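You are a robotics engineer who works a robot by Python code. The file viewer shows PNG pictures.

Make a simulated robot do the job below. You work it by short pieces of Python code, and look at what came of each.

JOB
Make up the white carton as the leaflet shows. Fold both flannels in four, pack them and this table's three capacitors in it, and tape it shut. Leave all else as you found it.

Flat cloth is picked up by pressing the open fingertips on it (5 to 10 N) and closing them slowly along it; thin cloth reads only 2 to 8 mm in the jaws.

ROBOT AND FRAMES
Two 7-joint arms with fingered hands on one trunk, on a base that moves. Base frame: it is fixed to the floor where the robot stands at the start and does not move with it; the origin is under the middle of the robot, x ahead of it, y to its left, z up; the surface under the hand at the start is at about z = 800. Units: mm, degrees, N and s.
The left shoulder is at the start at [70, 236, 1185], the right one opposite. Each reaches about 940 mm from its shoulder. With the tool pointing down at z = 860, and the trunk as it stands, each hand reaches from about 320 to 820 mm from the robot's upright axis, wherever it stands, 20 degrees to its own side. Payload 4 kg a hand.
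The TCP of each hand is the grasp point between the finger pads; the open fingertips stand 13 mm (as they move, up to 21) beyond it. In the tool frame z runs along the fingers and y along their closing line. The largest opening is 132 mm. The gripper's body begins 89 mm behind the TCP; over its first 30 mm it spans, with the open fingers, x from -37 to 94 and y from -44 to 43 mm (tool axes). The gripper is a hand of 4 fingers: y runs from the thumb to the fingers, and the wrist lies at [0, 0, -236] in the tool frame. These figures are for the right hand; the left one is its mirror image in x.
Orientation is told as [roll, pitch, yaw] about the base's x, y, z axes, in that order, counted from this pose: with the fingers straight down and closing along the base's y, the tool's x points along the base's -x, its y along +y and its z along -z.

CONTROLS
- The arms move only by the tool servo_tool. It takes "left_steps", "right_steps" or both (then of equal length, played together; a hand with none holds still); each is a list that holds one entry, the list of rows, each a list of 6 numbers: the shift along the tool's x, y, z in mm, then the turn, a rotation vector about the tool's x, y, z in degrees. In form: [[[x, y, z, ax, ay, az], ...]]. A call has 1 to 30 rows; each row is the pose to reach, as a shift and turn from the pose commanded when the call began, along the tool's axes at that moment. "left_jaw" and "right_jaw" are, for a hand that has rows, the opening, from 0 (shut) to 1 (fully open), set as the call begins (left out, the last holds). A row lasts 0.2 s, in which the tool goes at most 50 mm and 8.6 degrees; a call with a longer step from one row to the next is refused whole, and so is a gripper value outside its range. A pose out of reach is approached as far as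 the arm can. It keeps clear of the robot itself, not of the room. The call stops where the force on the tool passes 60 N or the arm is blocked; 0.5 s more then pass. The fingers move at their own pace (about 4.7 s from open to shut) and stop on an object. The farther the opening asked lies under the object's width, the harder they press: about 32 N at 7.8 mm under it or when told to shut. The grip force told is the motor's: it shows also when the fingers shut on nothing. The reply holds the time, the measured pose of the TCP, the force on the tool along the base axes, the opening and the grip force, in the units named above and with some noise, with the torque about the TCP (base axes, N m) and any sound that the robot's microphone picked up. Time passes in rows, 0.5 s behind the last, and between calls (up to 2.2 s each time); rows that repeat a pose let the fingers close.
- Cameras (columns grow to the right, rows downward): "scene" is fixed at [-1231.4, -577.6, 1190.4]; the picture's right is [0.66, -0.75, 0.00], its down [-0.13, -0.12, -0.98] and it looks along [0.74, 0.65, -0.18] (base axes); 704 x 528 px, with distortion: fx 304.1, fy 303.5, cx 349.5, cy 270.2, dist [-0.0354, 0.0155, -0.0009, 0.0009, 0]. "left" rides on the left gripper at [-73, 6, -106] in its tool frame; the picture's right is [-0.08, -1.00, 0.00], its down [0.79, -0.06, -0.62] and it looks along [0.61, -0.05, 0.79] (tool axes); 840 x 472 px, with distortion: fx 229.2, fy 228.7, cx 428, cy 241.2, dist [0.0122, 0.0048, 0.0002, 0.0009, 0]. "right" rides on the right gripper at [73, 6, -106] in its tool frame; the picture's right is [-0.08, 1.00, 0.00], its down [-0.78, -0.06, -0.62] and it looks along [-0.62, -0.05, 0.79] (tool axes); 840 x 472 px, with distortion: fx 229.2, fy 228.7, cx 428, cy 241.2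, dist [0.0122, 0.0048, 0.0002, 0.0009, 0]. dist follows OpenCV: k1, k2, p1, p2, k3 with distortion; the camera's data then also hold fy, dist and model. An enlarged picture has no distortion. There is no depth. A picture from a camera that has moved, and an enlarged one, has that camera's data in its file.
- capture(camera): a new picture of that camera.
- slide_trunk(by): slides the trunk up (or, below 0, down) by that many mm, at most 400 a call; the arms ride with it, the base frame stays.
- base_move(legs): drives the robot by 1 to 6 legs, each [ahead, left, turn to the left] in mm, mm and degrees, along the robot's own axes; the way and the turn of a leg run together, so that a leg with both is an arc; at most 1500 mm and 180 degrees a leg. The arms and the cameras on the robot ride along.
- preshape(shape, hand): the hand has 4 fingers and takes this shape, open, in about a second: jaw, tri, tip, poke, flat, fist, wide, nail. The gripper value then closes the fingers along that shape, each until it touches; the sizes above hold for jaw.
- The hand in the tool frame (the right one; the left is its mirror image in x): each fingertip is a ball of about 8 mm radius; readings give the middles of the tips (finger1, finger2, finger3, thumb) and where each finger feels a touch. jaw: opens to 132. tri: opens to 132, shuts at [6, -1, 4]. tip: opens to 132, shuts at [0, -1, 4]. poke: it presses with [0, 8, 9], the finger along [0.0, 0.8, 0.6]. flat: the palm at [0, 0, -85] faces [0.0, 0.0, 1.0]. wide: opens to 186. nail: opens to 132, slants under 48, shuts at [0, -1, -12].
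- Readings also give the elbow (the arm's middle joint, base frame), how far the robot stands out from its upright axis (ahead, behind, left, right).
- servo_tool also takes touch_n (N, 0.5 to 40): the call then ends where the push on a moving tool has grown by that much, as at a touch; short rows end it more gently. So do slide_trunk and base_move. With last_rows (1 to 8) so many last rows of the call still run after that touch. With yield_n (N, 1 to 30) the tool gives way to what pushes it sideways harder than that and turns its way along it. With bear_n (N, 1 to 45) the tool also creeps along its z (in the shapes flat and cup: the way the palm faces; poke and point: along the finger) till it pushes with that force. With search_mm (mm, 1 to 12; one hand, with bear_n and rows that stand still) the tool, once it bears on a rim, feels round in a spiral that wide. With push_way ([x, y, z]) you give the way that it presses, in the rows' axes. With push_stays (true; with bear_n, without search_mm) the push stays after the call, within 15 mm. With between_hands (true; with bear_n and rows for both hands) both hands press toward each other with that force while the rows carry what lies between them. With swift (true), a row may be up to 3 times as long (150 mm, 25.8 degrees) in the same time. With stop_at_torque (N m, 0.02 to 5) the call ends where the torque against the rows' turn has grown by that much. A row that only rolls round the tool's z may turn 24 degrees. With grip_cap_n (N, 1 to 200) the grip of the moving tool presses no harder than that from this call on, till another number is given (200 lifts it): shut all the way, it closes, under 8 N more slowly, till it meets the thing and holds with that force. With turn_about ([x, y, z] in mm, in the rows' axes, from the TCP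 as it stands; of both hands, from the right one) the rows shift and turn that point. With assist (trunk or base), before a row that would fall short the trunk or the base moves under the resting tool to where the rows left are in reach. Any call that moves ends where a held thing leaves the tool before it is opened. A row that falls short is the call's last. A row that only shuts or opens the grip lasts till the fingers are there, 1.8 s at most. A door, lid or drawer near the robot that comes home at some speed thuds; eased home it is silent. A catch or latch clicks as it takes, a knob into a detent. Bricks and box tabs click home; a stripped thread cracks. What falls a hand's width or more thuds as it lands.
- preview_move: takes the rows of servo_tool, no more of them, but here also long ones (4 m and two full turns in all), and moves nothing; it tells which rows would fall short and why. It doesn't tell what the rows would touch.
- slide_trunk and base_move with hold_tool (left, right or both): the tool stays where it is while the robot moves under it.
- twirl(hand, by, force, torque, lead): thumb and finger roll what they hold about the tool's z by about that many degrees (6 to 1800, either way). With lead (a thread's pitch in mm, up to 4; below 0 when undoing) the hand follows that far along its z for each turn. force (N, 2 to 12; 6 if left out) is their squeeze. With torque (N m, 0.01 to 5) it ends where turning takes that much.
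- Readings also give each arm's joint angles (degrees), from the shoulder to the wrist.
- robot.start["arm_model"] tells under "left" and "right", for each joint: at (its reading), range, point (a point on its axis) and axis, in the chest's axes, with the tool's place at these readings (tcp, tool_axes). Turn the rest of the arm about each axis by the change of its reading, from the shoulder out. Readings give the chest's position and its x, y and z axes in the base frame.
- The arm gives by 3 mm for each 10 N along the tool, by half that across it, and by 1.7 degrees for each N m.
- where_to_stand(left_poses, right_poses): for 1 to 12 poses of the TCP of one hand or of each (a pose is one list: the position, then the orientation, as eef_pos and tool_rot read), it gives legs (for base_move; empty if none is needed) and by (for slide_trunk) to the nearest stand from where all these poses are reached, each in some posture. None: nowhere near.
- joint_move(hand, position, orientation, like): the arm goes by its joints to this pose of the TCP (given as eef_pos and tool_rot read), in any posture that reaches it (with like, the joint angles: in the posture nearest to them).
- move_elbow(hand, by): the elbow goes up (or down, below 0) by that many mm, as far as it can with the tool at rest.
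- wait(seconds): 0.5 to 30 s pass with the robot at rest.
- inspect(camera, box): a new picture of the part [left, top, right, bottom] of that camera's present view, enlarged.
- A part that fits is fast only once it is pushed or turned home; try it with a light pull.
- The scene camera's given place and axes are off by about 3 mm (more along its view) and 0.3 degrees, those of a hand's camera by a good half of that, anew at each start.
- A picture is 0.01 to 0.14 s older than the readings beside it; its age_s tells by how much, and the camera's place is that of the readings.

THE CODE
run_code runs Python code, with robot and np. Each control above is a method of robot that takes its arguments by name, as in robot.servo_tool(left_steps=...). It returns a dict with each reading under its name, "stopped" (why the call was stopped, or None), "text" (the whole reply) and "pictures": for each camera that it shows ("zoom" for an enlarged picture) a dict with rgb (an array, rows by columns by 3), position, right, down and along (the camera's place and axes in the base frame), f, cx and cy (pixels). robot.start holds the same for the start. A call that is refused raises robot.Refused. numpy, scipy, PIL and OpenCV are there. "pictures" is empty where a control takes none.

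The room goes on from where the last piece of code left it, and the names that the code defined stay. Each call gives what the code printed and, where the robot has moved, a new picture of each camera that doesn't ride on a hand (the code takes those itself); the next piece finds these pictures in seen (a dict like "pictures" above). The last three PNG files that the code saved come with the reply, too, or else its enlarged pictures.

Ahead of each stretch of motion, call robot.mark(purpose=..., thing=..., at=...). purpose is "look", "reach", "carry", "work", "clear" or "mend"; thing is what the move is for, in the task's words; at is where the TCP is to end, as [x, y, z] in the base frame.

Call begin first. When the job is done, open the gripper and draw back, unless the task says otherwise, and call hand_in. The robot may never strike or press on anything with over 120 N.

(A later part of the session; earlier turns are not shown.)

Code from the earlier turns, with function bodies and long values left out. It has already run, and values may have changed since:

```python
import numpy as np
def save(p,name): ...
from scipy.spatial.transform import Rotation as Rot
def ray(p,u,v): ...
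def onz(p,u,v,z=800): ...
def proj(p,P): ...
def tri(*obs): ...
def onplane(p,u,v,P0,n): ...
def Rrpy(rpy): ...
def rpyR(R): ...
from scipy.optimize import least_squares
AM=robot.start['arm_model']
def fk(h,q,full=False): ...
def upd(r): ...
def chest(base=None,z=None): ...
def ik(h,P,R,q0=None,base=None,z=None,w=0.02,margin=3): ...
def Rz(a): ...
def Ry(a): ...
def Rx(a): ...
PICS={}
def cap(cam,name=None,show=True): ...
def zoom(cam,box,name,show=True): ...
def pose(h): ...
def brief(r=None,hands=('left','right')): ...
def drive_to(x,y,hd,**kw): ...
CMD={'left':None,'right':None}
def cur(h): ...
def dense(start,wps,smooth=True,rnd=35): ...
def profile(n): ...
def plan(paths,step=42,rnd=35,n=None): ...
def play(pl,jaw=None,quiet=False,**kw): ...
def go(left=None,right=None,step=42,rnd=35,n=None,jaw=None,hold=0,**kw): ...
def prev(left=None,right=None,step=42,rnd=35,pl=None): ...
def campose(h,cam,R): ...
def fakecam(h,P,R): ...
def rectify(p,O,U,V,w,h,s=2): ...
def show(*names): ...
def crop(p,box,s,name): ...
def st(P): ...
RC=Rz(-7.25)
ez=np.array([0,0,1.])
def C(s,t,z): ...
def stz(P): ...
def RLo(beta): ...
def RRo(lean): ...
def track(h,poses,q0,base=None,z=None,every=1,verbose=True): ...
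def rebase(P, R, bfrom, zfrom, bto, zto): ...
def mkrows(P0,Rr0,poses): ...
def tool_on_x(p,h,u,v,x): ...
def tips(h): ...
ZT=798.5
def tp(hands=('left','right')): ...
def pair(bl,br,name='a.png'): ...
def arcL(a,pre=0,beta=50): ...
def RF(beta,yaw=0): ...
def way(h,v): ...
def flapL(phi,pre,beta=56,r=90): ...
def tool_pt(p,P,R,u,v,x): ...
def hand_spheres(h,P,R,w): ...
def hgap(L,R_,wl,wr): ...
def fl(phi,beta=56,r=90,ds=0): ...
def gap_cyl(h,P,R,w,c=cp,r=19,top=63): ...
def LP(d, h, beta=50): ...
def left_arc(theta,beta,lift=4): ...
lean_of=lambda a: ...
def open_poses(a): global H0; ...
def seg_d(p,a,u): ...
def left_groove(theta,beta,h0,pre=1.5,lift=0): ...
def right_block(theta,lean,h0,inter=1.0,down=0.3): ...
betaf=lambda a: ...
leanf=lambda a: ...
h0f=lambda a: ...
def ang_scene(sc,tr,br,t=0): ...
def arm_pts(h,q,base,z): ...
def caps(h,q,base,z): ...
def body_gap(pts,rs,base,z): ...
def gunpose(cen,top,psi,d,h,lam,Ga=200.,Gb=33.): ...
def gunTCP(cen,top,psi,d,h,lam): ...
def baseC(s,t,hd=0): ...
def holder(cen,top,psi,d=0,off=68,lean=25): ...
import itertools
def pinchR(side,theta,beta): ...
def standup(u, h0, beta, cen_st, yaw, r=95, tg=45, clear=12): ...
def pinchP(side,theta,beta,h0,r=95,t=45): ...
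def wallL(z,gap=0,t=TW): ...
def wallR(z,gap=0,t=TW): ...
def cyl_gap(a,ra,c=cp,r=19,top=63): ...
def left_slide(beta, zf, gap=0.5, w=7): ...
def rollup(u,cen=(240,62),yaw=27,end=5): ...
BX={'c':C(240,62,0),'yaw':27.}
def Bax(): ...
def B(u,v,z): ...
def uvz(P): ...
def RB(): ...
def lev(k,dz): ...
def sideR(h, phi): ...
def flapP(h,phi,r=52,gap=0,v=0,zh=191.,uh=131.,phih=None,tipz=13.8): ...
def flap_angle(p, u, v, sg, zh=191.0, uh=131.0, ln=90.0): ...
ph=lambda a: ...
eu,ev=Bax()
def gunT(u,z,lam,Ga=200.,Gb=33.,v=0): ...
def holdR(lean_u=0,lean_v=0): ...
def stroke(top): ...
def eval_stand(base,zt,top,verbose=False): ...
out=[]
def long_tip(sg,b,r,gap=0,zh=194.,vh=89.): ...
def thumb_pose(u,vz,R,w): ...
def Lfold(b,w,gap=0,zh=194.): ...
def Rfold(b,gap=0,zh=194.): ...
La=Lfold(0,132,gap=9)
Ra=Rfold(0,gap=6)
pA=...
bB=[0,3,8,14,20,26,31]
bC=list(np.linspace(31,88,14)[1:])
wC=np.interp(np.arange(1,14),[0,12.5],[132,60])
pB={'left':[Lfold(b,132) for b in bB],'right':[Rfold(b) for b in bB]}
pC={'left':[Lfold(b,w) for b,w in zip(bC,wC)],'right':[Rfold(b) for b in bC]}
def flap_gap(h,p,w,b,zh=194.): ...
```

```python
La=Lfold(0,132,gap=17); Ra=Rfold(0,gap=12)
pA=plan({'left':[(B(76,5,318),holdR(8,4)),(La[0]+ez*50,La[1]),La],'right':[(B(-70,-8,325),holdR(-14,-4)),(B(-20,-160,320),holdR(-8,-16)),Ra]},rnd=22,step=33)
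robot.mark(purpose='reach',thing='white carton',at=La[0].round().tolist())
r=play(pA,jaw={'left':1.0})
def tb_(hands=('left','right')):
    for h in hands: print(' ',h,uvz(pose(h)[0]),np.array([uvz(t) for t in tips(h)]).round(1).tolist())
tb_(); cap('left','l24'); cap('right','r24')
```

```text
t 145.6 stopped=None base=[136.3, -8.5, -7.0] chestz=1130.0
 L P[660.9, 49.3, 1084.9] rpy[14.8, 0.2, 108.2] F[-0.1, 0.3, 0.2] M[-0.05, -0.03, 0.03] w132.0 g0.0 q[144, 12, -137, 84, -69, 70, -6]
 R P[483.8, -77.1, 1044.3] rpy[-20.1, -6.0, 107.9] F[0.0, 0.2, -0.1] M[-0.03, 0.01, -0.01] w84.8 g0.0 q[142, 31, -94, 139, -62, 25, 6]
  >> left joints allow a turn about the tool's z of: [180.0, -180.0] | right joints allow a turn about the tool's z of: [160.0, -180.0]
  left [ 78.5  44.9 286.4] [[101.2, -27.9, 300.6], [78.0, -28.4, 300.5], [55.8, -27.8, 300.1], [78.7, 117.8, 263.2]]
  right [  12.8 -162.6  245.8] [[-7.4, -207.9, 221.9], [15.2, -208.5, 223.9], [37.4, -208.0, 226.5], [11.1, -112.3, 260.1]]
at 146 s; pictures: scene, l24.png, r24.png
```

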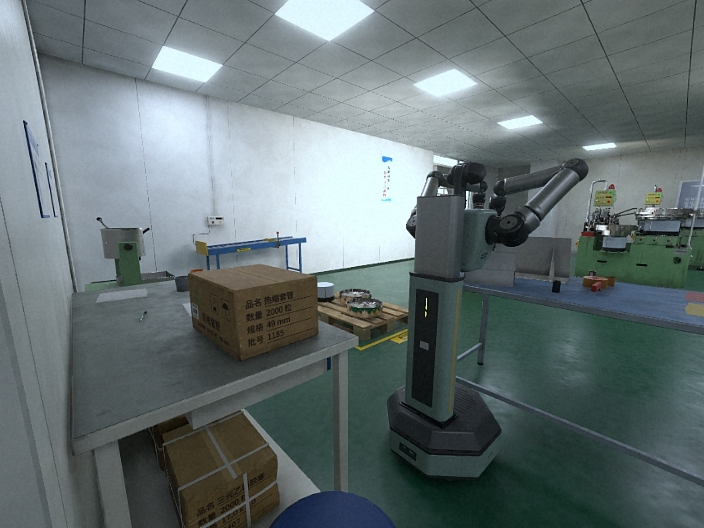

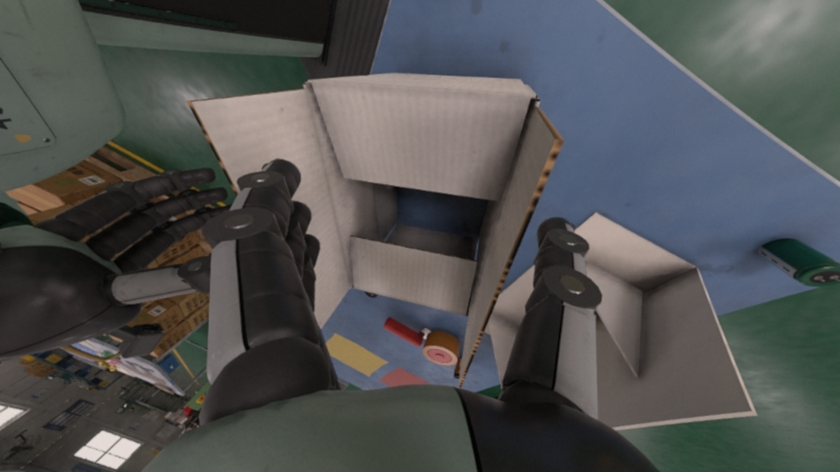

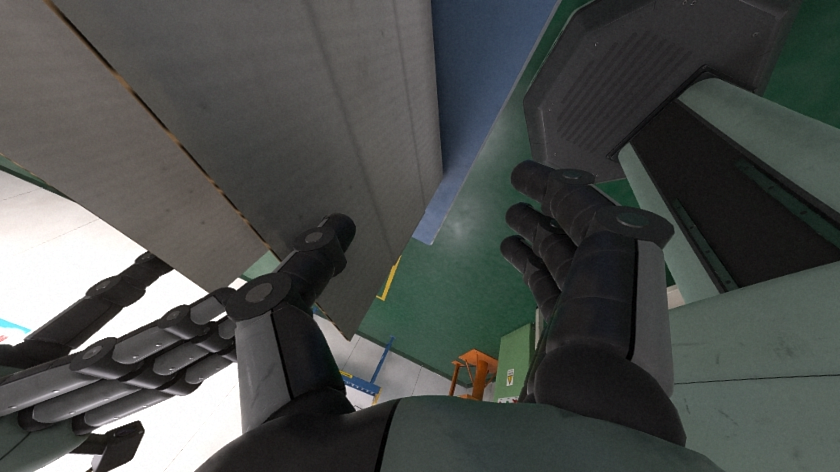

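```python
l24=PICS['l24']
for n,u,v,z in[('near top',190,101,284),('far top',561,141,284),('far top R',459,385,284),('near hinge',305,84,194),('far hinge',538,100,194)]: print(n,uvz(onz(l24,u,v,ZT+z)))
pB={'left':[Lfold(0,132,gap=9),Lfold(0,132,gap=2)]+[Lfold(b,132) for b in bB[1:]],'right':[Rfold(0,gap=6),Rfold(0,gap=1)]+[Rfold(b) for b in bB[1:]]}
robot.mark(purpose='work',thing='white carton',at=pC['left'][-1][0].round().tolist())
r=play(pB)
cap('left','l25')
```

```text
near top [123.4 -90.3 284. ]
far top [131.   93.8 284. ]
far top R [-113.4   93.7  284. ]
near hinge [127.4 -89.2 194. ]
far hinge [136.   92.8 194. ]
t 147.7 stopped=None base=[136.3, -8.5, -7.0] chestz=1129.4
 L P[610.0, 34.4, 1072.0] rpy[4.9, 2.3, 108.6] F[11.2, 10.2, 17.4] M[-0.17, 0.86, -0.28] w131.6 g0.0 q[146, 23, -121, 104, -67, 52, 14]
 R P[523.8, -64.8, 1037.1] rpy[-20.1, -5.8, 107.9] F[-12.5, -7.1, 1.7] M[0.0, -0.03, -0.07] w84.0 g0.1 q[139, 27, -98, 132, -61, 22, 0]
  >> left_touch: [[-18.4, 81.7, 11.6], [0.9, 72.3, 12.0], -, [3.1, -68.1, 7.8]] | right_touch: [-, -, -, [-5.5, -46.5, 14.3]] | left joints allow a turn about the tool's z of: [200.0, -160.0] | right joints allow a turn about the tool's z of: [170.0, -170.0]
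at 148 s; pictures: scene, l25.png
```

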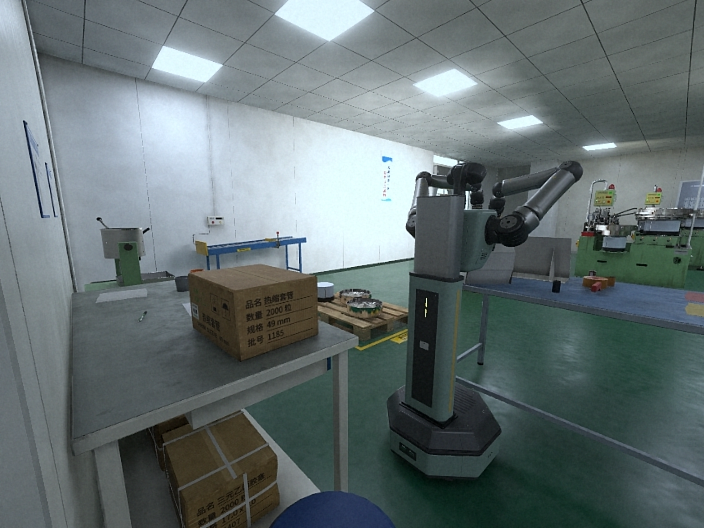

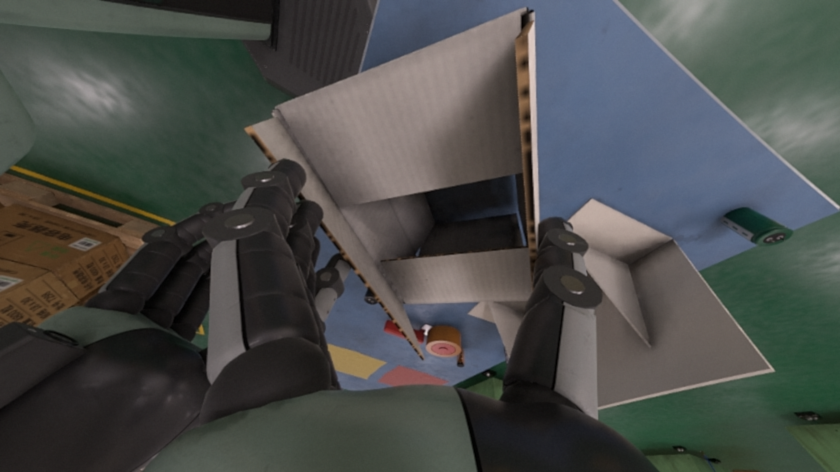

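```python
l25=PICS['l25']; tb_()
for n,u,v,z in[('near top L',247,130,280),('near top R',423,360,280),('near hinge L',276,110,194),('far hinge L',531,12,194),('far top L',524,40,275),('near hinge R',405,303,194),('far hinge R',527,301,194)]: print(n,uvz(onz(l25,u,v,ZT+z)))
cap('right','r25'); zoom('scene',[455,200,595,305],'sc1')
```

```text
left [ 80.   -8.2 273.5] [[102.2, -82.5, 274.1], [78.5, -77.6, 273.2], [56.8, -81.9, 275.3], [79.9, 66.1, 263.0]]
  right [  12.2 -120.7  238.6] [[-8.1, -166.1, 214.8], [14.5, -166.7, 216.7], [36.7, -166.1, 219.2], [10.8, -80.1, 249.7]]
near top L [124.1 -88.5 280. ]
near top R [-79.4  -0.7 280. ]
near hinge L [ 111.5 -131.7  194. ]
far hinge L [174.7  33.3 194. ]
far top L [160.9  15.8 275. ]
near hinge R [-114.1  -32.   194. ]
far hinge R [-77.8 122.9 194. ]
at 148 s; pictures: r25.png, sc1.png
```

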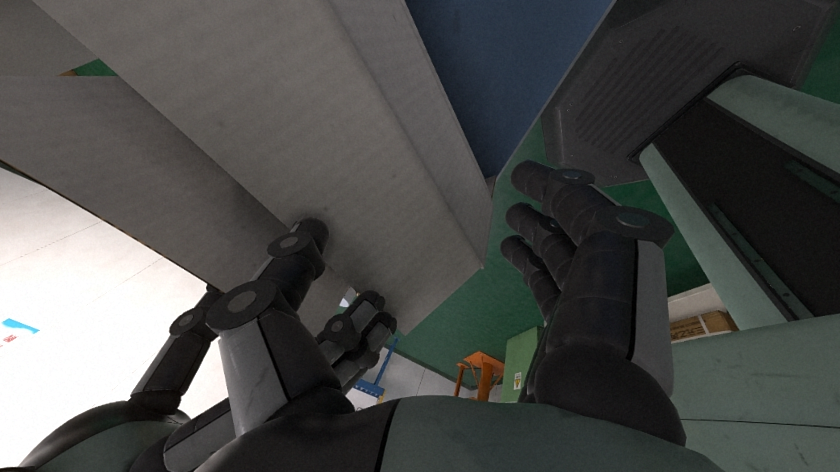

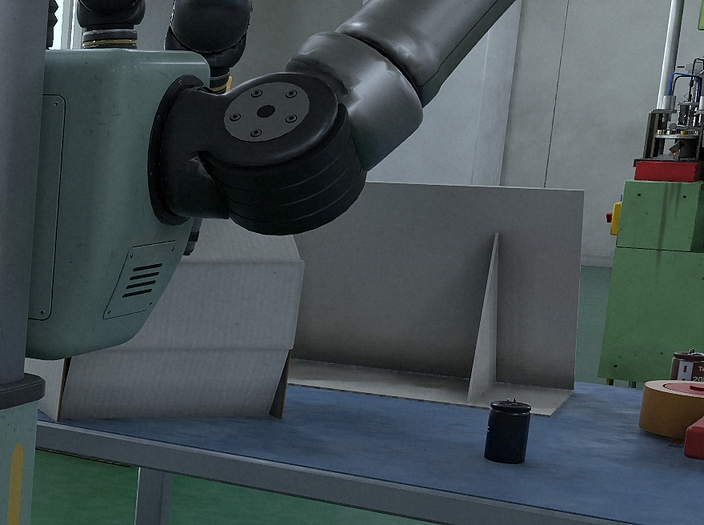

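```python
CMD['left']=CMD['right']=None
Pl_,Rl_=pose('left'); th=tips('left')[3]
A=Rot.from_rotvec(eu*np.radians(11)).as_matrix()
robot.mark(purpose='mend',thing='white carton',at=(th+A@(Pl_-th)).round().tolist())
r=go(left=[(th+A@(Pl_-th)+ez*2,A@Rl_)],n=5,hold=1); brief(hands=['right']); tb_()
l26=cap('left','l26'); cap('right','r26'); zoom('scene',[455,200,595,305],'sc1')
```

```text
t 150.1 stopped=None base=[136.3, -8.5, -7.0] chestz=1129.5
 L P[610.4, 33.5, 1082.5] rpy[14.0, 1.8, 109.1] F[2.3, 4.0, 1.9] M[0.12, -0.23, 0.23] w132.0 g0.1 q[145, 21, -124, 97, -69, 62, 8]
  >> left_touch: [-, -, -, [3.1, -70.1, 6.8]] | right_touch: [-, -, -, [-6.2, -53.6, 13.0]] | left joints allow a turn about the tool's z of: [200.0, -170.0]
t 150.1 stopped=None base=[136.3, -8.5, -7.0] chestz=1129.5
 R P[527.2, -63.7, 1039.0] rpy[-20.5, -5.9, 107.7] F[-2.3, -2.2, 3.0] M[0.03, -0.17, -0.11] w83.2 g0.1 q[139, 27, -98, 132, -61, 21, 0]
  left [ 79.   -8.1 284. ] [[101.0, -81.4, 296.5], [77.8, -81.1, 297.3], [55.6, -80.5, 297.3], [80.5, 65.1, 262.8]]
  right [  12.2 -117.2  240.5] [[-7.9, -162.4, 216.4], [14.7, -162.9, 218.3], [37.0, -162.3, 220.9], [10.2, -71.1, 254.6]]
at 150 s; pictures: scene, l26.png, r26.png, sc1.png
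```

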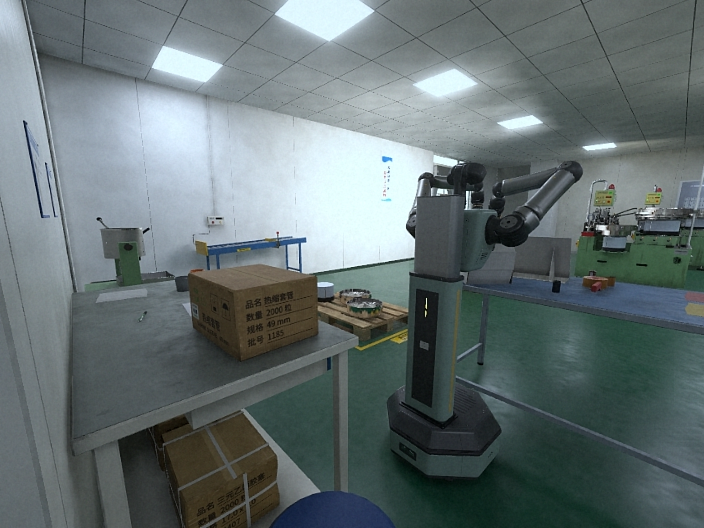

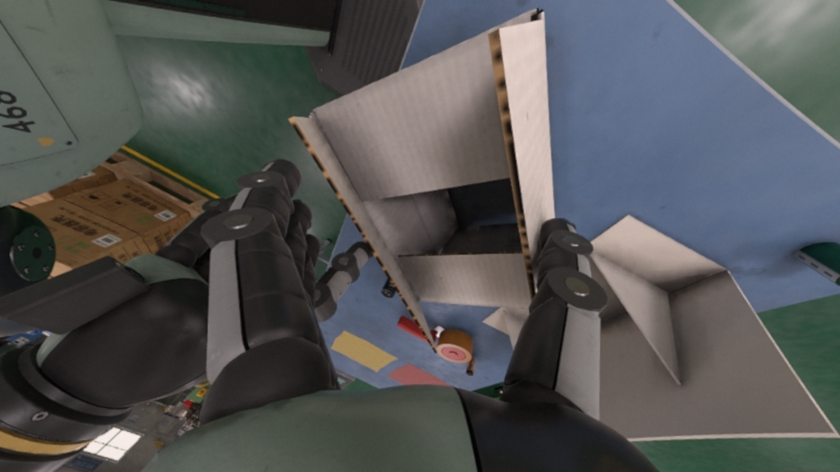

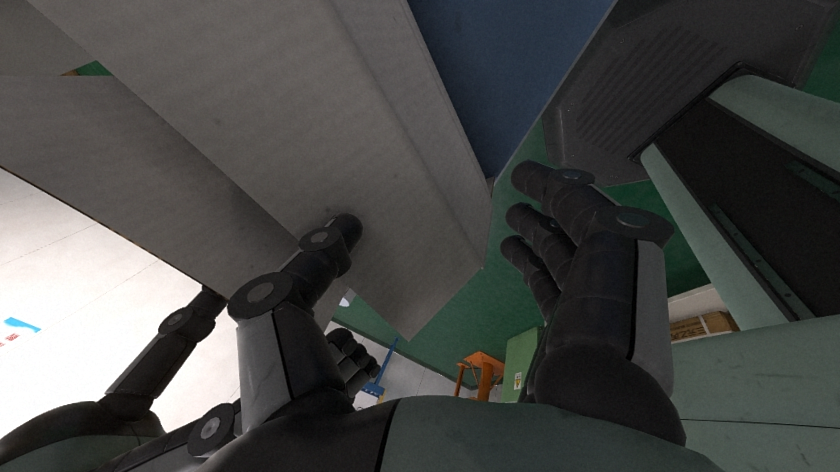

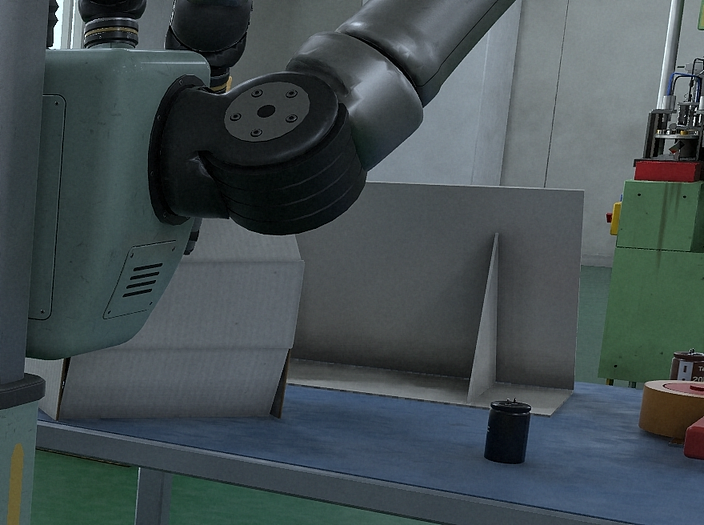

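```python
l26,r26,sc=PICS['l26'],PICS['r26'],PICS['sc1']
def fit_box(obs,x0,free=(0,1,2,3,4,5),skew=0):
    def model(x):
        R=RC@Rz(x[2])@Rot.from_euler('xy',[x[4],x[5]],degrees=True).as_matrix()
        return lambda u,v,z: C(x[0],x[1],x[3])+R@np.array([v,u+v*np.tan(np.radians(x[6])),z])
    x0=np.array(x0,float); free=list(free)
    def res(y):
        x=x0.copy(); x[free]=y; m=model(x); out=[]
        for p,(u,v),k,wt in obs:
            o,d=ray(p,u,v); X=m(*k)-o; out+=list((X-d*(X@d))*wt)
        return np.array(out)
    s=least_squares(res,x0[free]); x=x0.copy(); x[free]=s.x
    return x,np.linalg.norm(s.fun.reshape(-1,3),axis=1),model(x)
obs=[(l26,(313,111),(131,-91,194),1),(l26,(541,12),(131,91,194),1),(l26,(420,300),(-131,-89,194),1),(l26,(530,305),(-131,89,194),.5),
     (r26,(482,268),(131,-92,194),1),(r26,(491,201),(131,-92,91),1),(sc,(304,262),(-131,-92,194),.3),(sc,(291,349),(-131,-92,91),.3),(sc,(67,357),(131,-92,91),0)]
x,e,m=fit_box(obs,[250,42,46,0,0,0,0]); print(x,e)
x,e,m=fit_box(obs,[250,42,46,0,0,0,0],free=(0,1,2,6)); print(x,e)
for k in[(131,-92,0),(-131,-92,0),(131,92,0),(-131,92,0)]: print(k,stz(m(*k)))
zoom('right',[420,100,580,300],'a'); zoom('scene',[458,255,528,295],'b')
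```

```text
[262.2  51.1  49.3  -3.4   0.3  -3.8   0. ] [ 2.   0.7  5.4 10.6  4.2  4.5  2.2  2.6  0. ]
[253.1  45.2  49.4   0.    0.    0.    0.2] [ 4.5  2.3 11.2 11.8  4.2  8.2  1.7  2.5  0. ]
(131, -92, 0) [ 268.3 -113.9    0. ]
(-131, -92, 0) [97.7 85.   0. ]
(131, 92, 0) [408.5   5.3   0. ]
(-131, 92, 0) [237.9 204.2   0. ]
at 150 s; pictures: a.png, b.png
```

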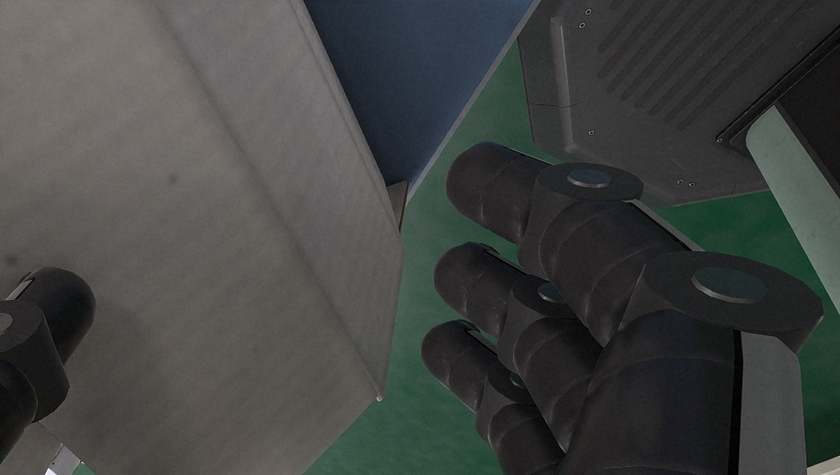

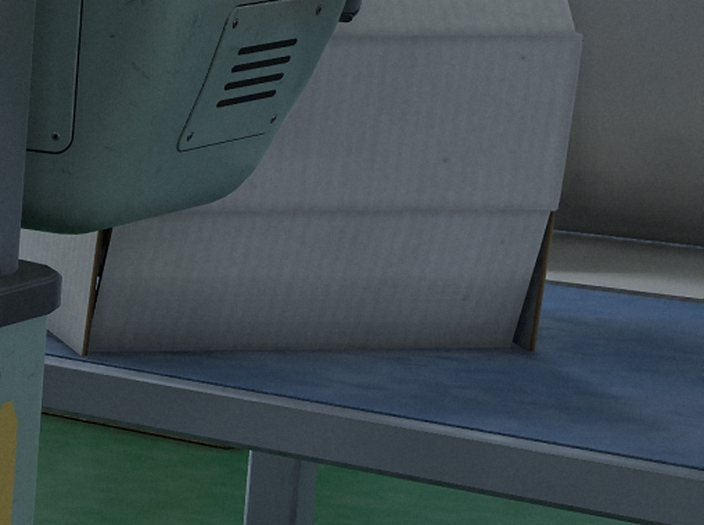

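```python
BX['c']=C(255,46,0); BX['yaw']=49.4; eu,ev=Bax(); tb_()
def Lfold(b,w,gap=0,zh=194.,u=75,dv=0):
    R=holdR(np.interp(b,[0,90],[0,4]),np.interp(b,[0,35,60,90],[20,20,10,0]))
    return thumb_pose(u,long_tip(1,b,np.interp(b,[0,90],[68,60]),gap,zh)+[dv,0],R,w)
def Rfold(b,gap=0,zh=194.,u=75,dv=0):
    return thumb_pose(u,long_tip(-1,b,np.interp(b,[0,45,90],[66,60,42]),gap,zh)+[dv,0],holdR(0,np.interp(b,[0,90],[-20,-32])),85)
uL=uvz(tips('left')[3])[0]; uR=uvz(tips('right')[3])[0]
CMD['left']=CMD['right']=None
pU=plan({'left':[Lfold(4,132,u=uL)],'right':[Rfold(4,u=uR)]},step=26)
pM=[(Lfold(4,132,u=uL+(10-uL)*k,dv=52*k),Rfold(4,u=uR+(10-uR)*k,dv=52*k)) for k in profile(8)[0]]
pl={'left':pU['left']+[p[0] for p in pM],'right':pU['right']+[p[1] for p in pM]}
print([round(hgap(a,b,132,85)) for a,b in zip(pl['left'],pl['right'])],[flap_gap('left',a,132,4) for a in pU['left']])
prev(pl=pl)
```

```text
left [ 56.3  17.3 284. ] [[106.3, -40.6, 296.5], [85.1, -49.8, 297.3], [64.6, -58.4, 297.3], [27.7, 84.6, 262.8]]
  right [  40.  -109.6  240.5] [[40.2, -159.1, 216.4], [61.1, -150.3, 218.3], [81.1, -140.6, 220.9], [19.3, -68.4, 254.6]]
[28, 24, 23, 24, 29, 37, 45, 47, 47, 47, 47, 47, 47, 47, 47, 47] [[20, -11], [22, -10], [24, -8], [27, -6], [31, -4], [34, -2], [37, -1], [38, -1]]
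every row is in reach
left fingertips at the last pose, as now bent (base frame): [[617.0, 8.0, 1110.0], [632.0, -9.0, 1110.0], [648.0, -26.0, 1110.0], [738.0, 85.0, 1059.0]]
right fingertips at the last pose, as now bent (base frame): [[540.0, -123.0, 1020.0], [524.0, -106.0, 1020.0], [509.0, -89.0, 1020.0], [592.0, -44.0, 1056.0]]
at 150 s; pictures: scene
```

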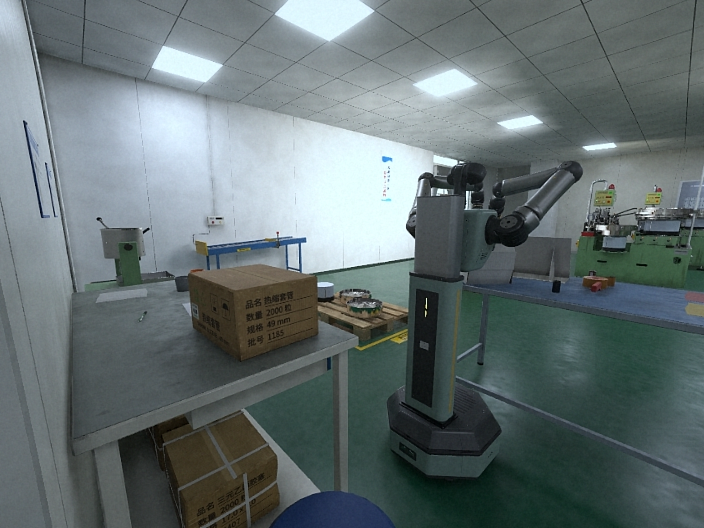

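```python
robot.mark(purpose='mend',thing='white carton',at=pl['right'][-1][0].round().tolist())
r=play(pl); tb_()
l27=cap('left','l27'); r27=cap('right','r27'); sc=zoom('scene',[455,215,565,300],'sc1')
```

```text
t 154.0 stopped=None base=[136.3, -8.5, -7.0] chestz=1129.3
 L P[685.8, 38.1, 1088.8] rpy[20.5, 0.3, 131.6] F[-0.4, 0.1, 0.0] M[-0.03, -0.07, 0.04] w132.0 g0.0 q[138, 16, -131, 77, -73, 70, 13]
 R P[558.4, -75.3, 1042.1] rpy[-20.1, -0.2, 132.3] F[-0.5, 0.1, 0.3] M[-0.06, 0.01, -0.02] w84.8 g0.0 q[137, 29, -102, 126, -60, 24, -34]
  >> right_touch: [-, -, -, [5.7, -60.1, 13.3]] | left joints allow a turn about the tool's z of: [210.0, -160.0] | right joints allow a turn about the tool's z of: [210.0, -140.0]
  left [  9.1  76.3 290.3] [[32.9, 5.6, 311.6], [9.7, 5.2, 311.8], [-12.5, 5.1, 311.2], [7.3, 146.4, 259.7]]
  right [ 10.5 -94.2 243.6] [[-12.2, -139.5, 221.9], [10.5, -140.2, 221.6], [32.9, -139.7, 222.0], [10.7, -43.6, 257.6]]
at 154 s; pictures: scene, l27.png, r27.png, sc1.png
```

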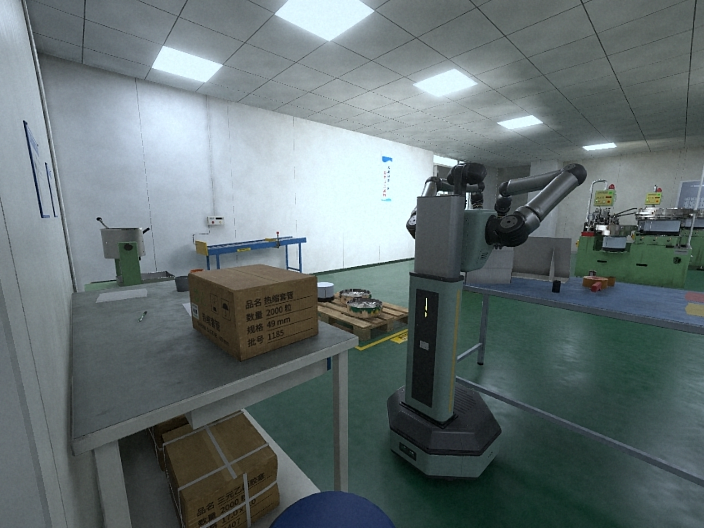

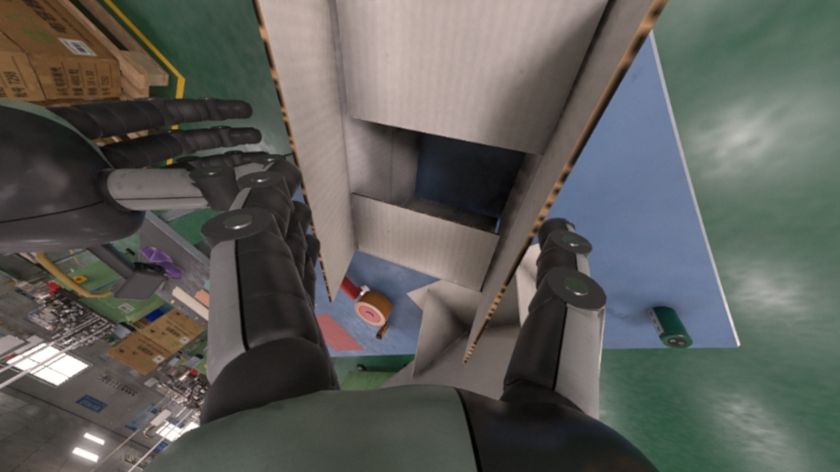

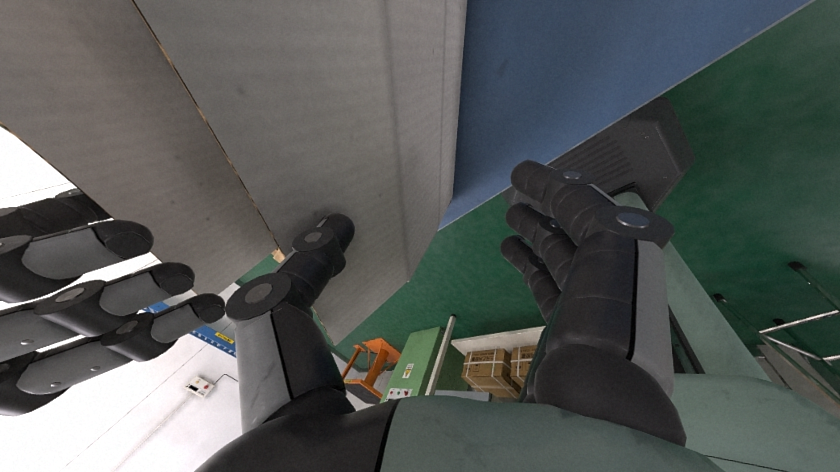

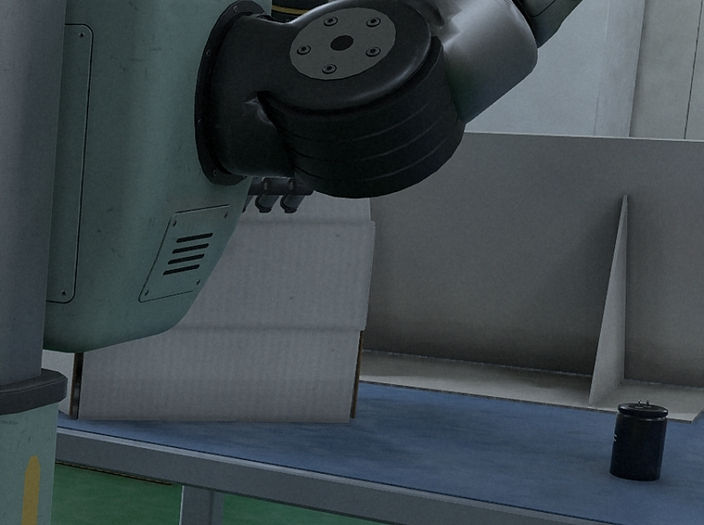

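```python
obs=[(l27,(357,249),(-131,-88,194),1),(l27,(481,291),(-131,88,194),1),(l27,(350,117),(41,-86,174),1),(l27,(540,154),(41,86,174),1),(l27,(353,193),(-41,-86,174),1),(l27,(499,235),(-41,86,174),1),
     (r27,(408,283),(131,-92,194),1),(r27,(438,231),(131,-92,91),1),(r27,(452,197),(126,-92,0),1),(sc,(374,222),(-131,-92,194),.2),(sc,(366,330),(-131,-92,91),.2)]
x,e,m=fit_box(obs,[290,80,49,0,0,0,0]); print(x,e)
x,e,m=fit_box(obs,[290,80,49,0,0,0,0],free=(0,1,2,6)); print(x,e)
for k in[(131,-92,0),(-131,-92,0),(131,92,0),(-131,92,0)]: print(k,stz(m(*k)))
BX['c']=C(x[0],x[1],0); BX['yaw']=x[2]; eu,ev=Bax(); tb_()
for n,p,u,v in[('near top R',l27,331,301),('far top R',l27,465,361),('near top',l27,257,0),('far top',l27,662,0),('near top L',r27,334,345)]: print(n,uvz(onz(p,u,v,ZT+283)))
```

```text
[279.2  75.4  46.    2.2   1.3   0.    0. ] [ 5.   9.1  4.9  5.5 10.3  3.2  1.5  0.8  6.2  0.6  0.5]
[277.7  76.9  45.    0.    0.    0.    1.6] [ 4.8  8.2  7.6  4.3 11.   5.9  2.   3.4  4.4  0.5  0.4]
(131, -92, 0) [303.4 -79.    0. ]
(-131, -92, 0) [118.3 106.4   0. ]
(131, 92, 0) [437.2  47.4   0. ]
(-131, 92, 0) [252.1 232.8   0. ]
  left [ 20.7  37.5 290.3] [[39.0, -34.8, 311.6], [15.9, -33.4, 311.8], [-6.3, -31.9, 311.2], [24.3, 107.5, 259.7]]
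  right [   9.2 -132.7  243.6] [[-17.0, -176.1, 221.9], [5.6, -178.5, 221.6], [28.0, -179.7, 222.0], [13.2, -82.2, 257.6]]
near top R [-115.9  -54.2  283. ]
far top R [-116.9   91.3  283. ]
near top [101.2 -57.6 283. ]
far top [114.1  89.4 283. ]
near top L [121.5 -64.1 283. ]
at 154 s; pictures: none, as the robot has not moved
```

```python
za=zoom('left',[320,95,560,310],'a'); zb=zoom('right',[310,170,470,360],'b')
```

```text
at 154 s; pictures: a.png, b.png
```

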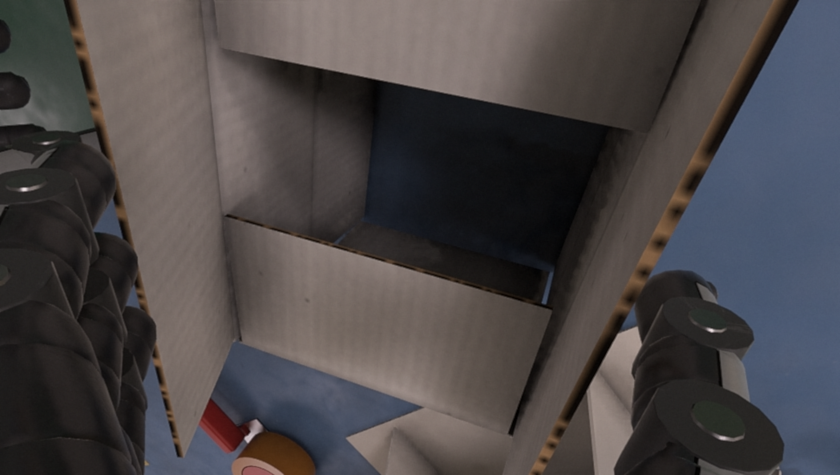

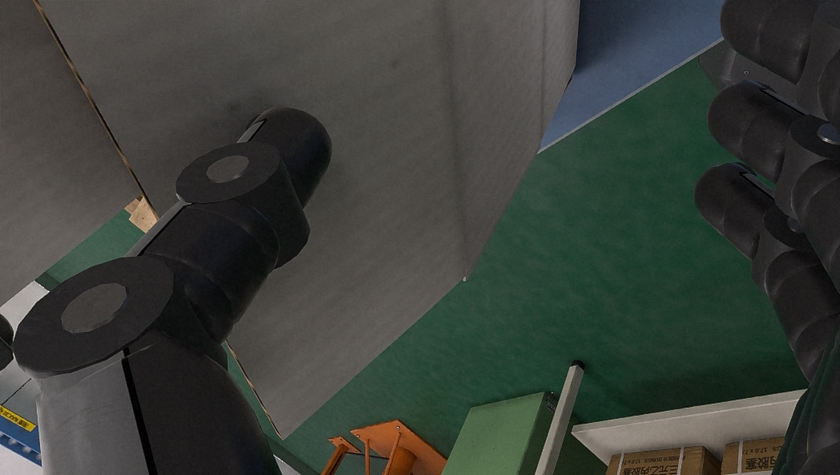

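```python
for z in (174,184,191):
    print(z,[uvz(onz(za,u,v,ZT+z))[:2].round(1).tolist() for u,v in[(220,47),(646,132),(226,216),(550,309)]])
print([uvz(onz(za,u,v,ZT+193)).round(1).tolist() for u,v in[(240,341),(511,433)]], uvz(onz(za,180,457,ZT+280)))
print(uvz(onz(zb,465,280,ZT+194)),uvz(onz(zb,541,146,ZT+91)),uvz(onz(zb,576,68,ZT+0)),uvz(onz(zb,283,438,ZT+280)))
print('table edge',stz(onz(zb,541,152,ZT)),stz(onz(zb,720,42,ZT)))
```

```text
174 [[34.1, -95.5], [42.8, 92.6], [-54.2, -99.7], [-46.2, 85.8]]
184 [[36.9, -88.2], [45.3, 91.3], [-47.3, -92.2], [-39.7, 84.8]]
191 [[38.9, -83.1], [47.0, 90.4], [-42.5, -86.9], [-35.1, 84.1]]
[[-128.1, -82.5, 193.0], [-119.1, 90.8, 193.0]] [-124.2  -57.9  280. ]
[129.8 -91.5 194. ] [127.6 -93.4  91. ] [126.  -88.9   0. ] [131.1 -59.8 280. ]
table edge [ 375.2 -114.     0. ] [ 217.8 -113.1    0. ]
at 154 s; pictures: none, as the robot has not moved
```

```python
BX['c']=B(2,1.5,0); eu,ev=Bax()
CMD['left']=CMD['right']=None
UH=72
p1=plan({'left':[Lfold(0,132,gap=8,u=UH-20),Lfold(0,132,gap=3,u=UH)],'right':[Rfold(0,gap=2,u=25),Rfold(0,gap=2,u=UH)]},step=25,rnd=10)
bB=[2,6,11,17,23,29]
pB={'left':p1['left']+[Lfold(b,132,u=UH) for b in bB],'right':p1['right']+[Rfold(b,u=UH) for b in bB]}
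print([(round(hgap(a,b,132,85)),flap_gap('left',a,132,x),flap_gap('right',b,85,x)) for x,a,b in zip([0]*len(p1['left'])+bB,pB['left'],pB['right'])])
nC=19; bC=list(np.interp(np.arange(1,nC+1),[0,15,19],[29,83,89])); wC=np.maximum(132-5.6*np.arange(1,nC+1),30)
pC={'left':[Lfold(b,w,u=UH) for b,w in zip(bC,wC)],'right':[Rfold(b,u=UH) for b in bC]}
print([(round(x),round(hgap(a,b,w,85)),flap_gap('left',a,w,x),flap_gap('right',b,85,x)[0]) for x,w,a,b in zip(bC,wC,pC['left'],pC['right'])])
prev(pl={h:pB[h]+pC[h] for h in pB})
```

```text
[(62, [52, 5], [-1, 180]), (64, [53, 5], [2, 183]), (60, [50, 1], [2, 183]), (51, [42, -1], [0, 176]), (42, [34, -1], [0, 166]), (32, [25, 0], [0, 153]), (20, [21, 0], [0, 137]), (9, [25, 0], [0, 122]), (-3, [33, 0], [0, 107])]
[(33, -5, [35, 0], 0), (36, -7, [36, 0], 0), (40, -9, [36, 0], 0), (43, -13, [36, 0], 0), (47, -16, [35, 0], 0), (51, -16, [32, 0], 0), (54, -14, [30, 0], 0), (58, -16, [26, 1], 1), (61, -18, [23, 1], 1), (65, -16, [19, 1], 1), (69, -14, [15, 1], 1), (72, -15, [11, 1], 1), (76, -12, [8, 1], 1), (79, -10, [5, 1], 1), (83, -8, [2, 1], 1), (84, -3, [1, 1], 1), (86, 0, [0, 1], 1), (88, 3, [-1, 1], 1), (89, 4, [-1, 1], 1)]
every row is in reach
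left fingertips at the last pose, as now bent (base frame): [[555.0, 34.0, 1003.0], [569.0, 16.0, 1004.0], [583.0, -2.0, 1006.0], [687.0, 108.0, 1005.0]]
right fingertips at the last pose, as now bent (base frame): [[533.0, -42.0, 950.0], [518.0, -24.0, 949.0], [505.0, -5.0, 950.0], [587.0, 30.0, 1005.0]]
at 154 s; pictures: scene
```

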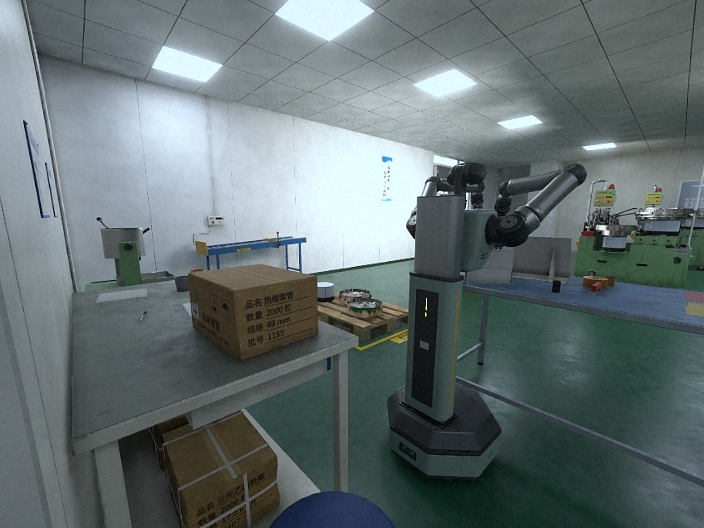

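```python
def Lfold(b,w,gap=0,zh=194.,u=75,dv=0):
    R=holdR(np.interp(b,[0,90],[0,4]),np.interp(b,[0,20,45,65,80,90],[20,23,24,19,9,0]))
    return thumb_pose(u,long_tip(1,b,np.interp(b,[0,90],[70,60]),gap,zh)+[dv,0],R,w)
def Rfold(b,gap=0,zh=194.,u=75,dv=0):
    return thumb_pose(u,long_tip(-1,b,np.interp(b,[0,45,90],[66,55,40]),gap,zh)+[dv,0],holdR(0,np.interp(b,[0,45,90],[-42,-46,-46])),85)
p1=plan({'left':[Lfold(0,132,gap=8,u=UH-20),Lfold(0,132,gap=3,u=UH)],'right':[Rfold(0,gap=3,u=25),Rfold(0,gap=2,u=UH)]},step=35,rnd=10)
nC=23; bC=list(np.interp(np.arange(1,nC+1),[0,1,20,23],[0,2,83,89])); wC=np.maximum(132-5.6*(np.arange(1,nC+1)-1),30)
pC={'left':[Lfold(b,w,u=UH) for b,w in zip(bC,wC)],'right':[Rfold(b,u=UH) for b in bC]}
def wall_gap(h,p,w,top=194):
    c,rr=hand_spheres(h,*p,w); q=np.array([uvz(x) for x in c]); d=np.maximum(np.abs(q-[0,0,top/2])-[133,92,top/2],0); return round((np.linalg.norm(d,axis=1)-rr)[9:30].min())
print([(round(x),round(hgap(a,b,w,85)),flap_gap('left',a,w,x),flap_gap('right',b,85,x)[0],wall_gap('right',b,85)) for x,w,a,b in zip(bC,wC,pC['left'],pC['right'])])
prev(pl={h:p1[h]+pC[h] for h in pB})
```

```text
[(2, 60, [44, -1], 0, 73), (6, 56, [39, 0], 0, 68), (11, 53, [35, 0], 0, 63), (15, 50, [31, 0], 0, 58), (19, 48, [27, 0], 0, 53), (23, 44, [24, 0], 0, 48), (28, 41, [21, 0], 0, 44), (32, 38, [19, 0], 0, 40), (36, 35, [18, 0], 0, 36), (40, 32, [18, 0], 0, 32), (45, 30, [18, 0], 0, 29), (49, 26, [17, 0], 0, 26), (53, 23, [17, 0], 0, 24), (57, 20, [16, 0], 0, 23), (62, 19, [15, 1], 1, 21), (66, 17, [14, 1], 1, 20), (70, 15, [10, 1], 1, 19), (74, 14, [7, 1], 1, 19), (79, 15, [4, 1], 1, 19), (83, 12, [2, 1], 1, 19), (85, 10, [1, 1], 1, 19), (87, 8, [0, 1], 1, 19), (89, 7, [-1, 1], 1, 19)]
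right hand would fall short: row 5, 6, 7, 8, 9, 10, 11, 12 (row 5: joint 4 at its end (1 is at the shoulder); short by 10.0 mm and 3.0 degrees; another posture of the arm reaches the last pose; with assist the robot looks for a place from which the rows are in reach)
left fingertips at the last pose, as now bent (base frame): [[555.0, 34.0, 1004.0], [569.0, 16.0, 1005.0], [583.0, -2.0, 1007.0], [687.0, 108.0, 1004.0]]
right fingertips at the last pose, as now bent (base frame): [[544.0, -33.0, 930.0], [529.0, -15.0, 929.0], [516.0, 3.0, 930.0], [586.0, 29.0, 1005.0]]
at 154 s; pictures: scene
```

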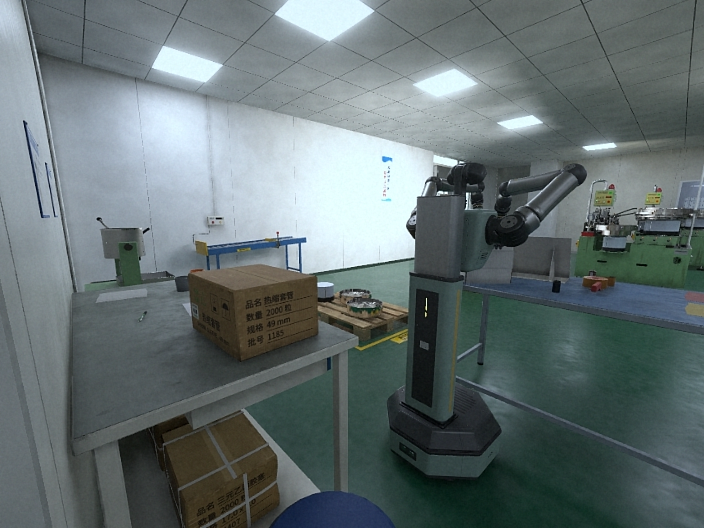

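```python
def Rfold(b,gap=0,zh=194.,u=75,dv=0):
    return thumb_pose(u,long_tip(-1,b,np.interp(b,[0,45,90],[66,55,37]),gap,zh)+[dv,0],holdR(np.interp(b,[0,60],[0,-8]),np.interp(b,[0,25,60,90],[-20,-24,-42,-46])),85)
p1=plan({'left':[Lfold(0,132,gap=8,u=UH-20),Lfold(0,132,gap=3,u=UH)],'right':[Rfold(0,gap=3,u=25),Rfold(0,gap=2,u=UH)]},step=25,rnd=10)
pC={'left':[Lfold(b,w,u=UH) for b,w in zip(bC,wC)],'right':[Rfold(b,u=UH) for b in bC]}
print([(round(x),round(hgap(a,b,w,85)),flap_gap('right',b,85,x)[0],wall_gap('right',b,85)) for x,w,a,b in zip(bC,wC,pC['left'],pC['right'])])
prev(pl={h:p1[h]+pC[h] for h in pB})
```

```text
[(2, 52, 0, 98), (6, 48, 0, 92), (11, 45, 0, 87), (15, 42, 0, 81), (19, 39, 0, 76), (23, 36, 0, 71), (28, 33, 0, 65), (32, 31, 0, 58), (36, 29, 0, 53), (40, 28, 0, 48), (45, 26, 0, 43), (49, 24, 0, 38), (53, 22, 0, 34), (57, 20, 0, 30), (62, 19, 1, 27), (66, 18, 1, 25), (70, 17, 1, 24), (74, 16, 1, 23), (79, 17, 1, 23), (83, 14, 1, 22), (85, 12, 1, 22), (87, 11, 1, 22), (89, 10, 1, 22)]
every row is in reach
left fingertips at the last pose, as now bent (base frame): [[555.0, 34.0, 1004.0], [569.0, 16.0, 1005.0], [583.0, -2.0, 1007.0], [687.0, 108.0, 1004.0]]
right fingertips at the last pose, as now bent (base frame): [[535.0, -27.0, 928.0], [521.0, -9.0, 930.0], [507.0, 9.0, 934.0], [583.0, 27.0, 1005.0]]
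at 154 s; pictures: scene
```

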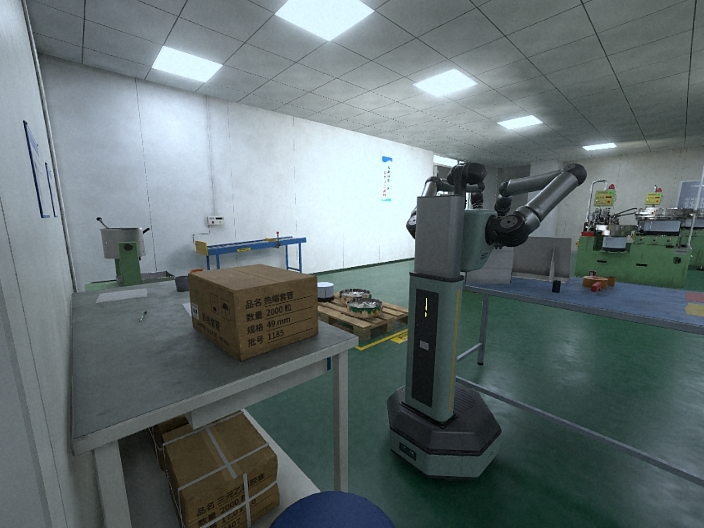

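```python
robot.mark(purpose='work',thing='white carton',at=pC['left'][-1][0].round().tolist())
r=play(p1,quiet=True)
r=play({h:pC[h][:10] for h in pC},jaw={'left':wC[9]/132}); tb_()
l28=cap('left','l28'); sc=zoom('scene',[455,215,565,300],'sc1')
```

```text
t 157.6 stopped=None base=[136.3, -8.5, -7.0] chestz=1129.5
 L P[634.0, 67.2, 1074.8] rpy[23.0, 1.4, 128.2] F[5.2, 4.0, 1.6] M[0.1, -0.22, 0.02] w80.0 g0.1 q[140, 29, -125, 93, -72, 64, 17]
 R P[537.1, -6.1, 1019.9] rpy[-32.6, -5.6, 128.0] F[-4.0, -2.6, 2.9] M[0.07, -0.2, -0.07] w85.6 g0.0 q[132, 26, -98, 135, -53, 5, -16]
  >> left_touch: [-, -, -, [0.1, -49.3, 6.3]] | right_touch: [-, -, -, [5.7, -62.5, 13.3]] | left joints allow a turn about the tool's z of: [210.0, -160.0] | right joints allow a turn about the tool's z of: [190.0, -160.0]
  left [ 73.4  12.9 276.3] [[95.9, -33.4, 289.6], [74.1, -34.1, 290.6], [50.2, -33.4, 291.0], [72.6, 62.9, 253.7]]
  right [  74.9 -108.6  221.4] [[55.2, -148.1, 188.4], [77.8, -148.7, 190.1], [100.1, -148.3, 192.7], [72.7, -60.2, 247.0]]
at 158 s; pictures: scene, l28.png, sc1.png
```

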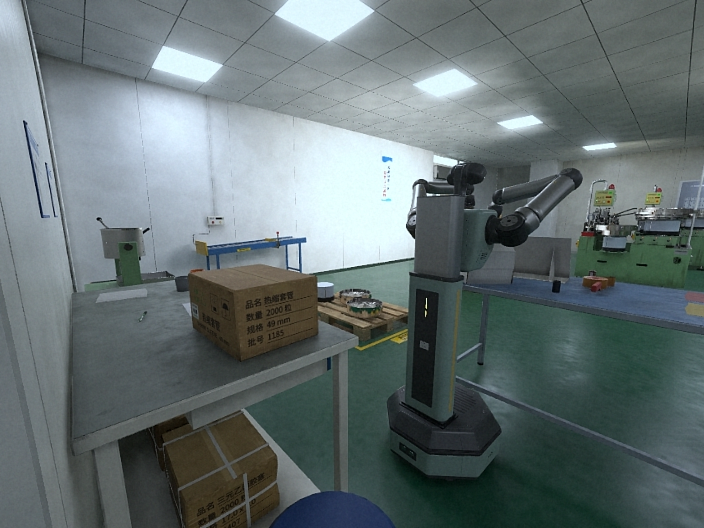

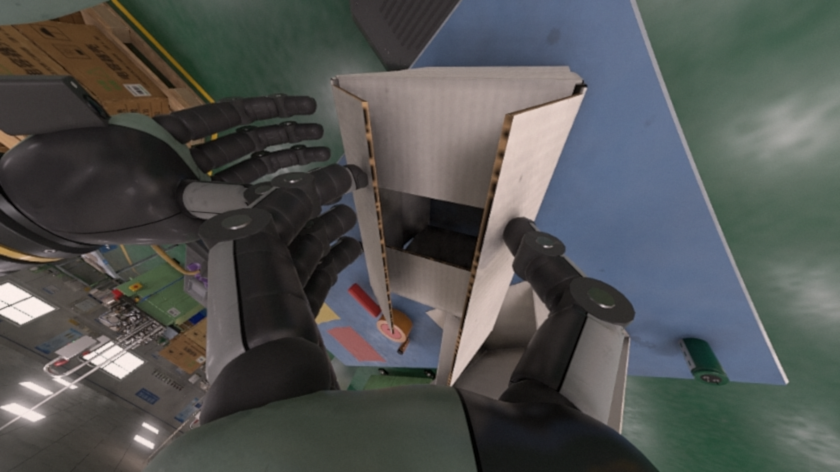

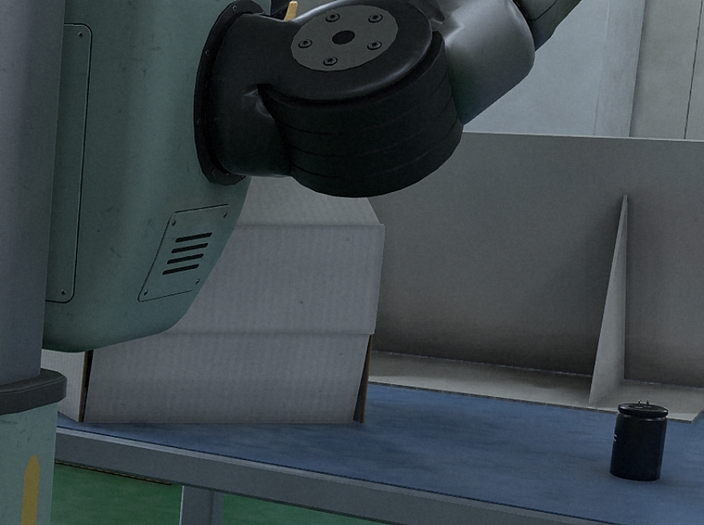

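```python
for n,u,v,z in[('near hinge L',335,79,193),('far hinge L',584,88,193),('near top L',365,102,266),('far top L',508,115,266),('near top R',393,332,266),('far top R',452,385,266),('near hinge R',391,293,193),('far hinge R',463,318,193)]: print(n,uvz(onz(l28,u,v,ZT+z)))
```

```text
near hinge L [ 125.9 -110.3  193. ]
far hinge L [138.7  68.9 193. ]
near top L [127.8 -30.2 266. ]
far top L [131.8  38.4 266. ]
near top R [-83.6 -20.2 266. ]
far top R [-140.3   54.6  266. ]
near hinge R [-129.   -66.8  193. ]
far hinge R [-118.6   42.5  193. ]
at 158 s; pictures: none, as the robot has not moved
```

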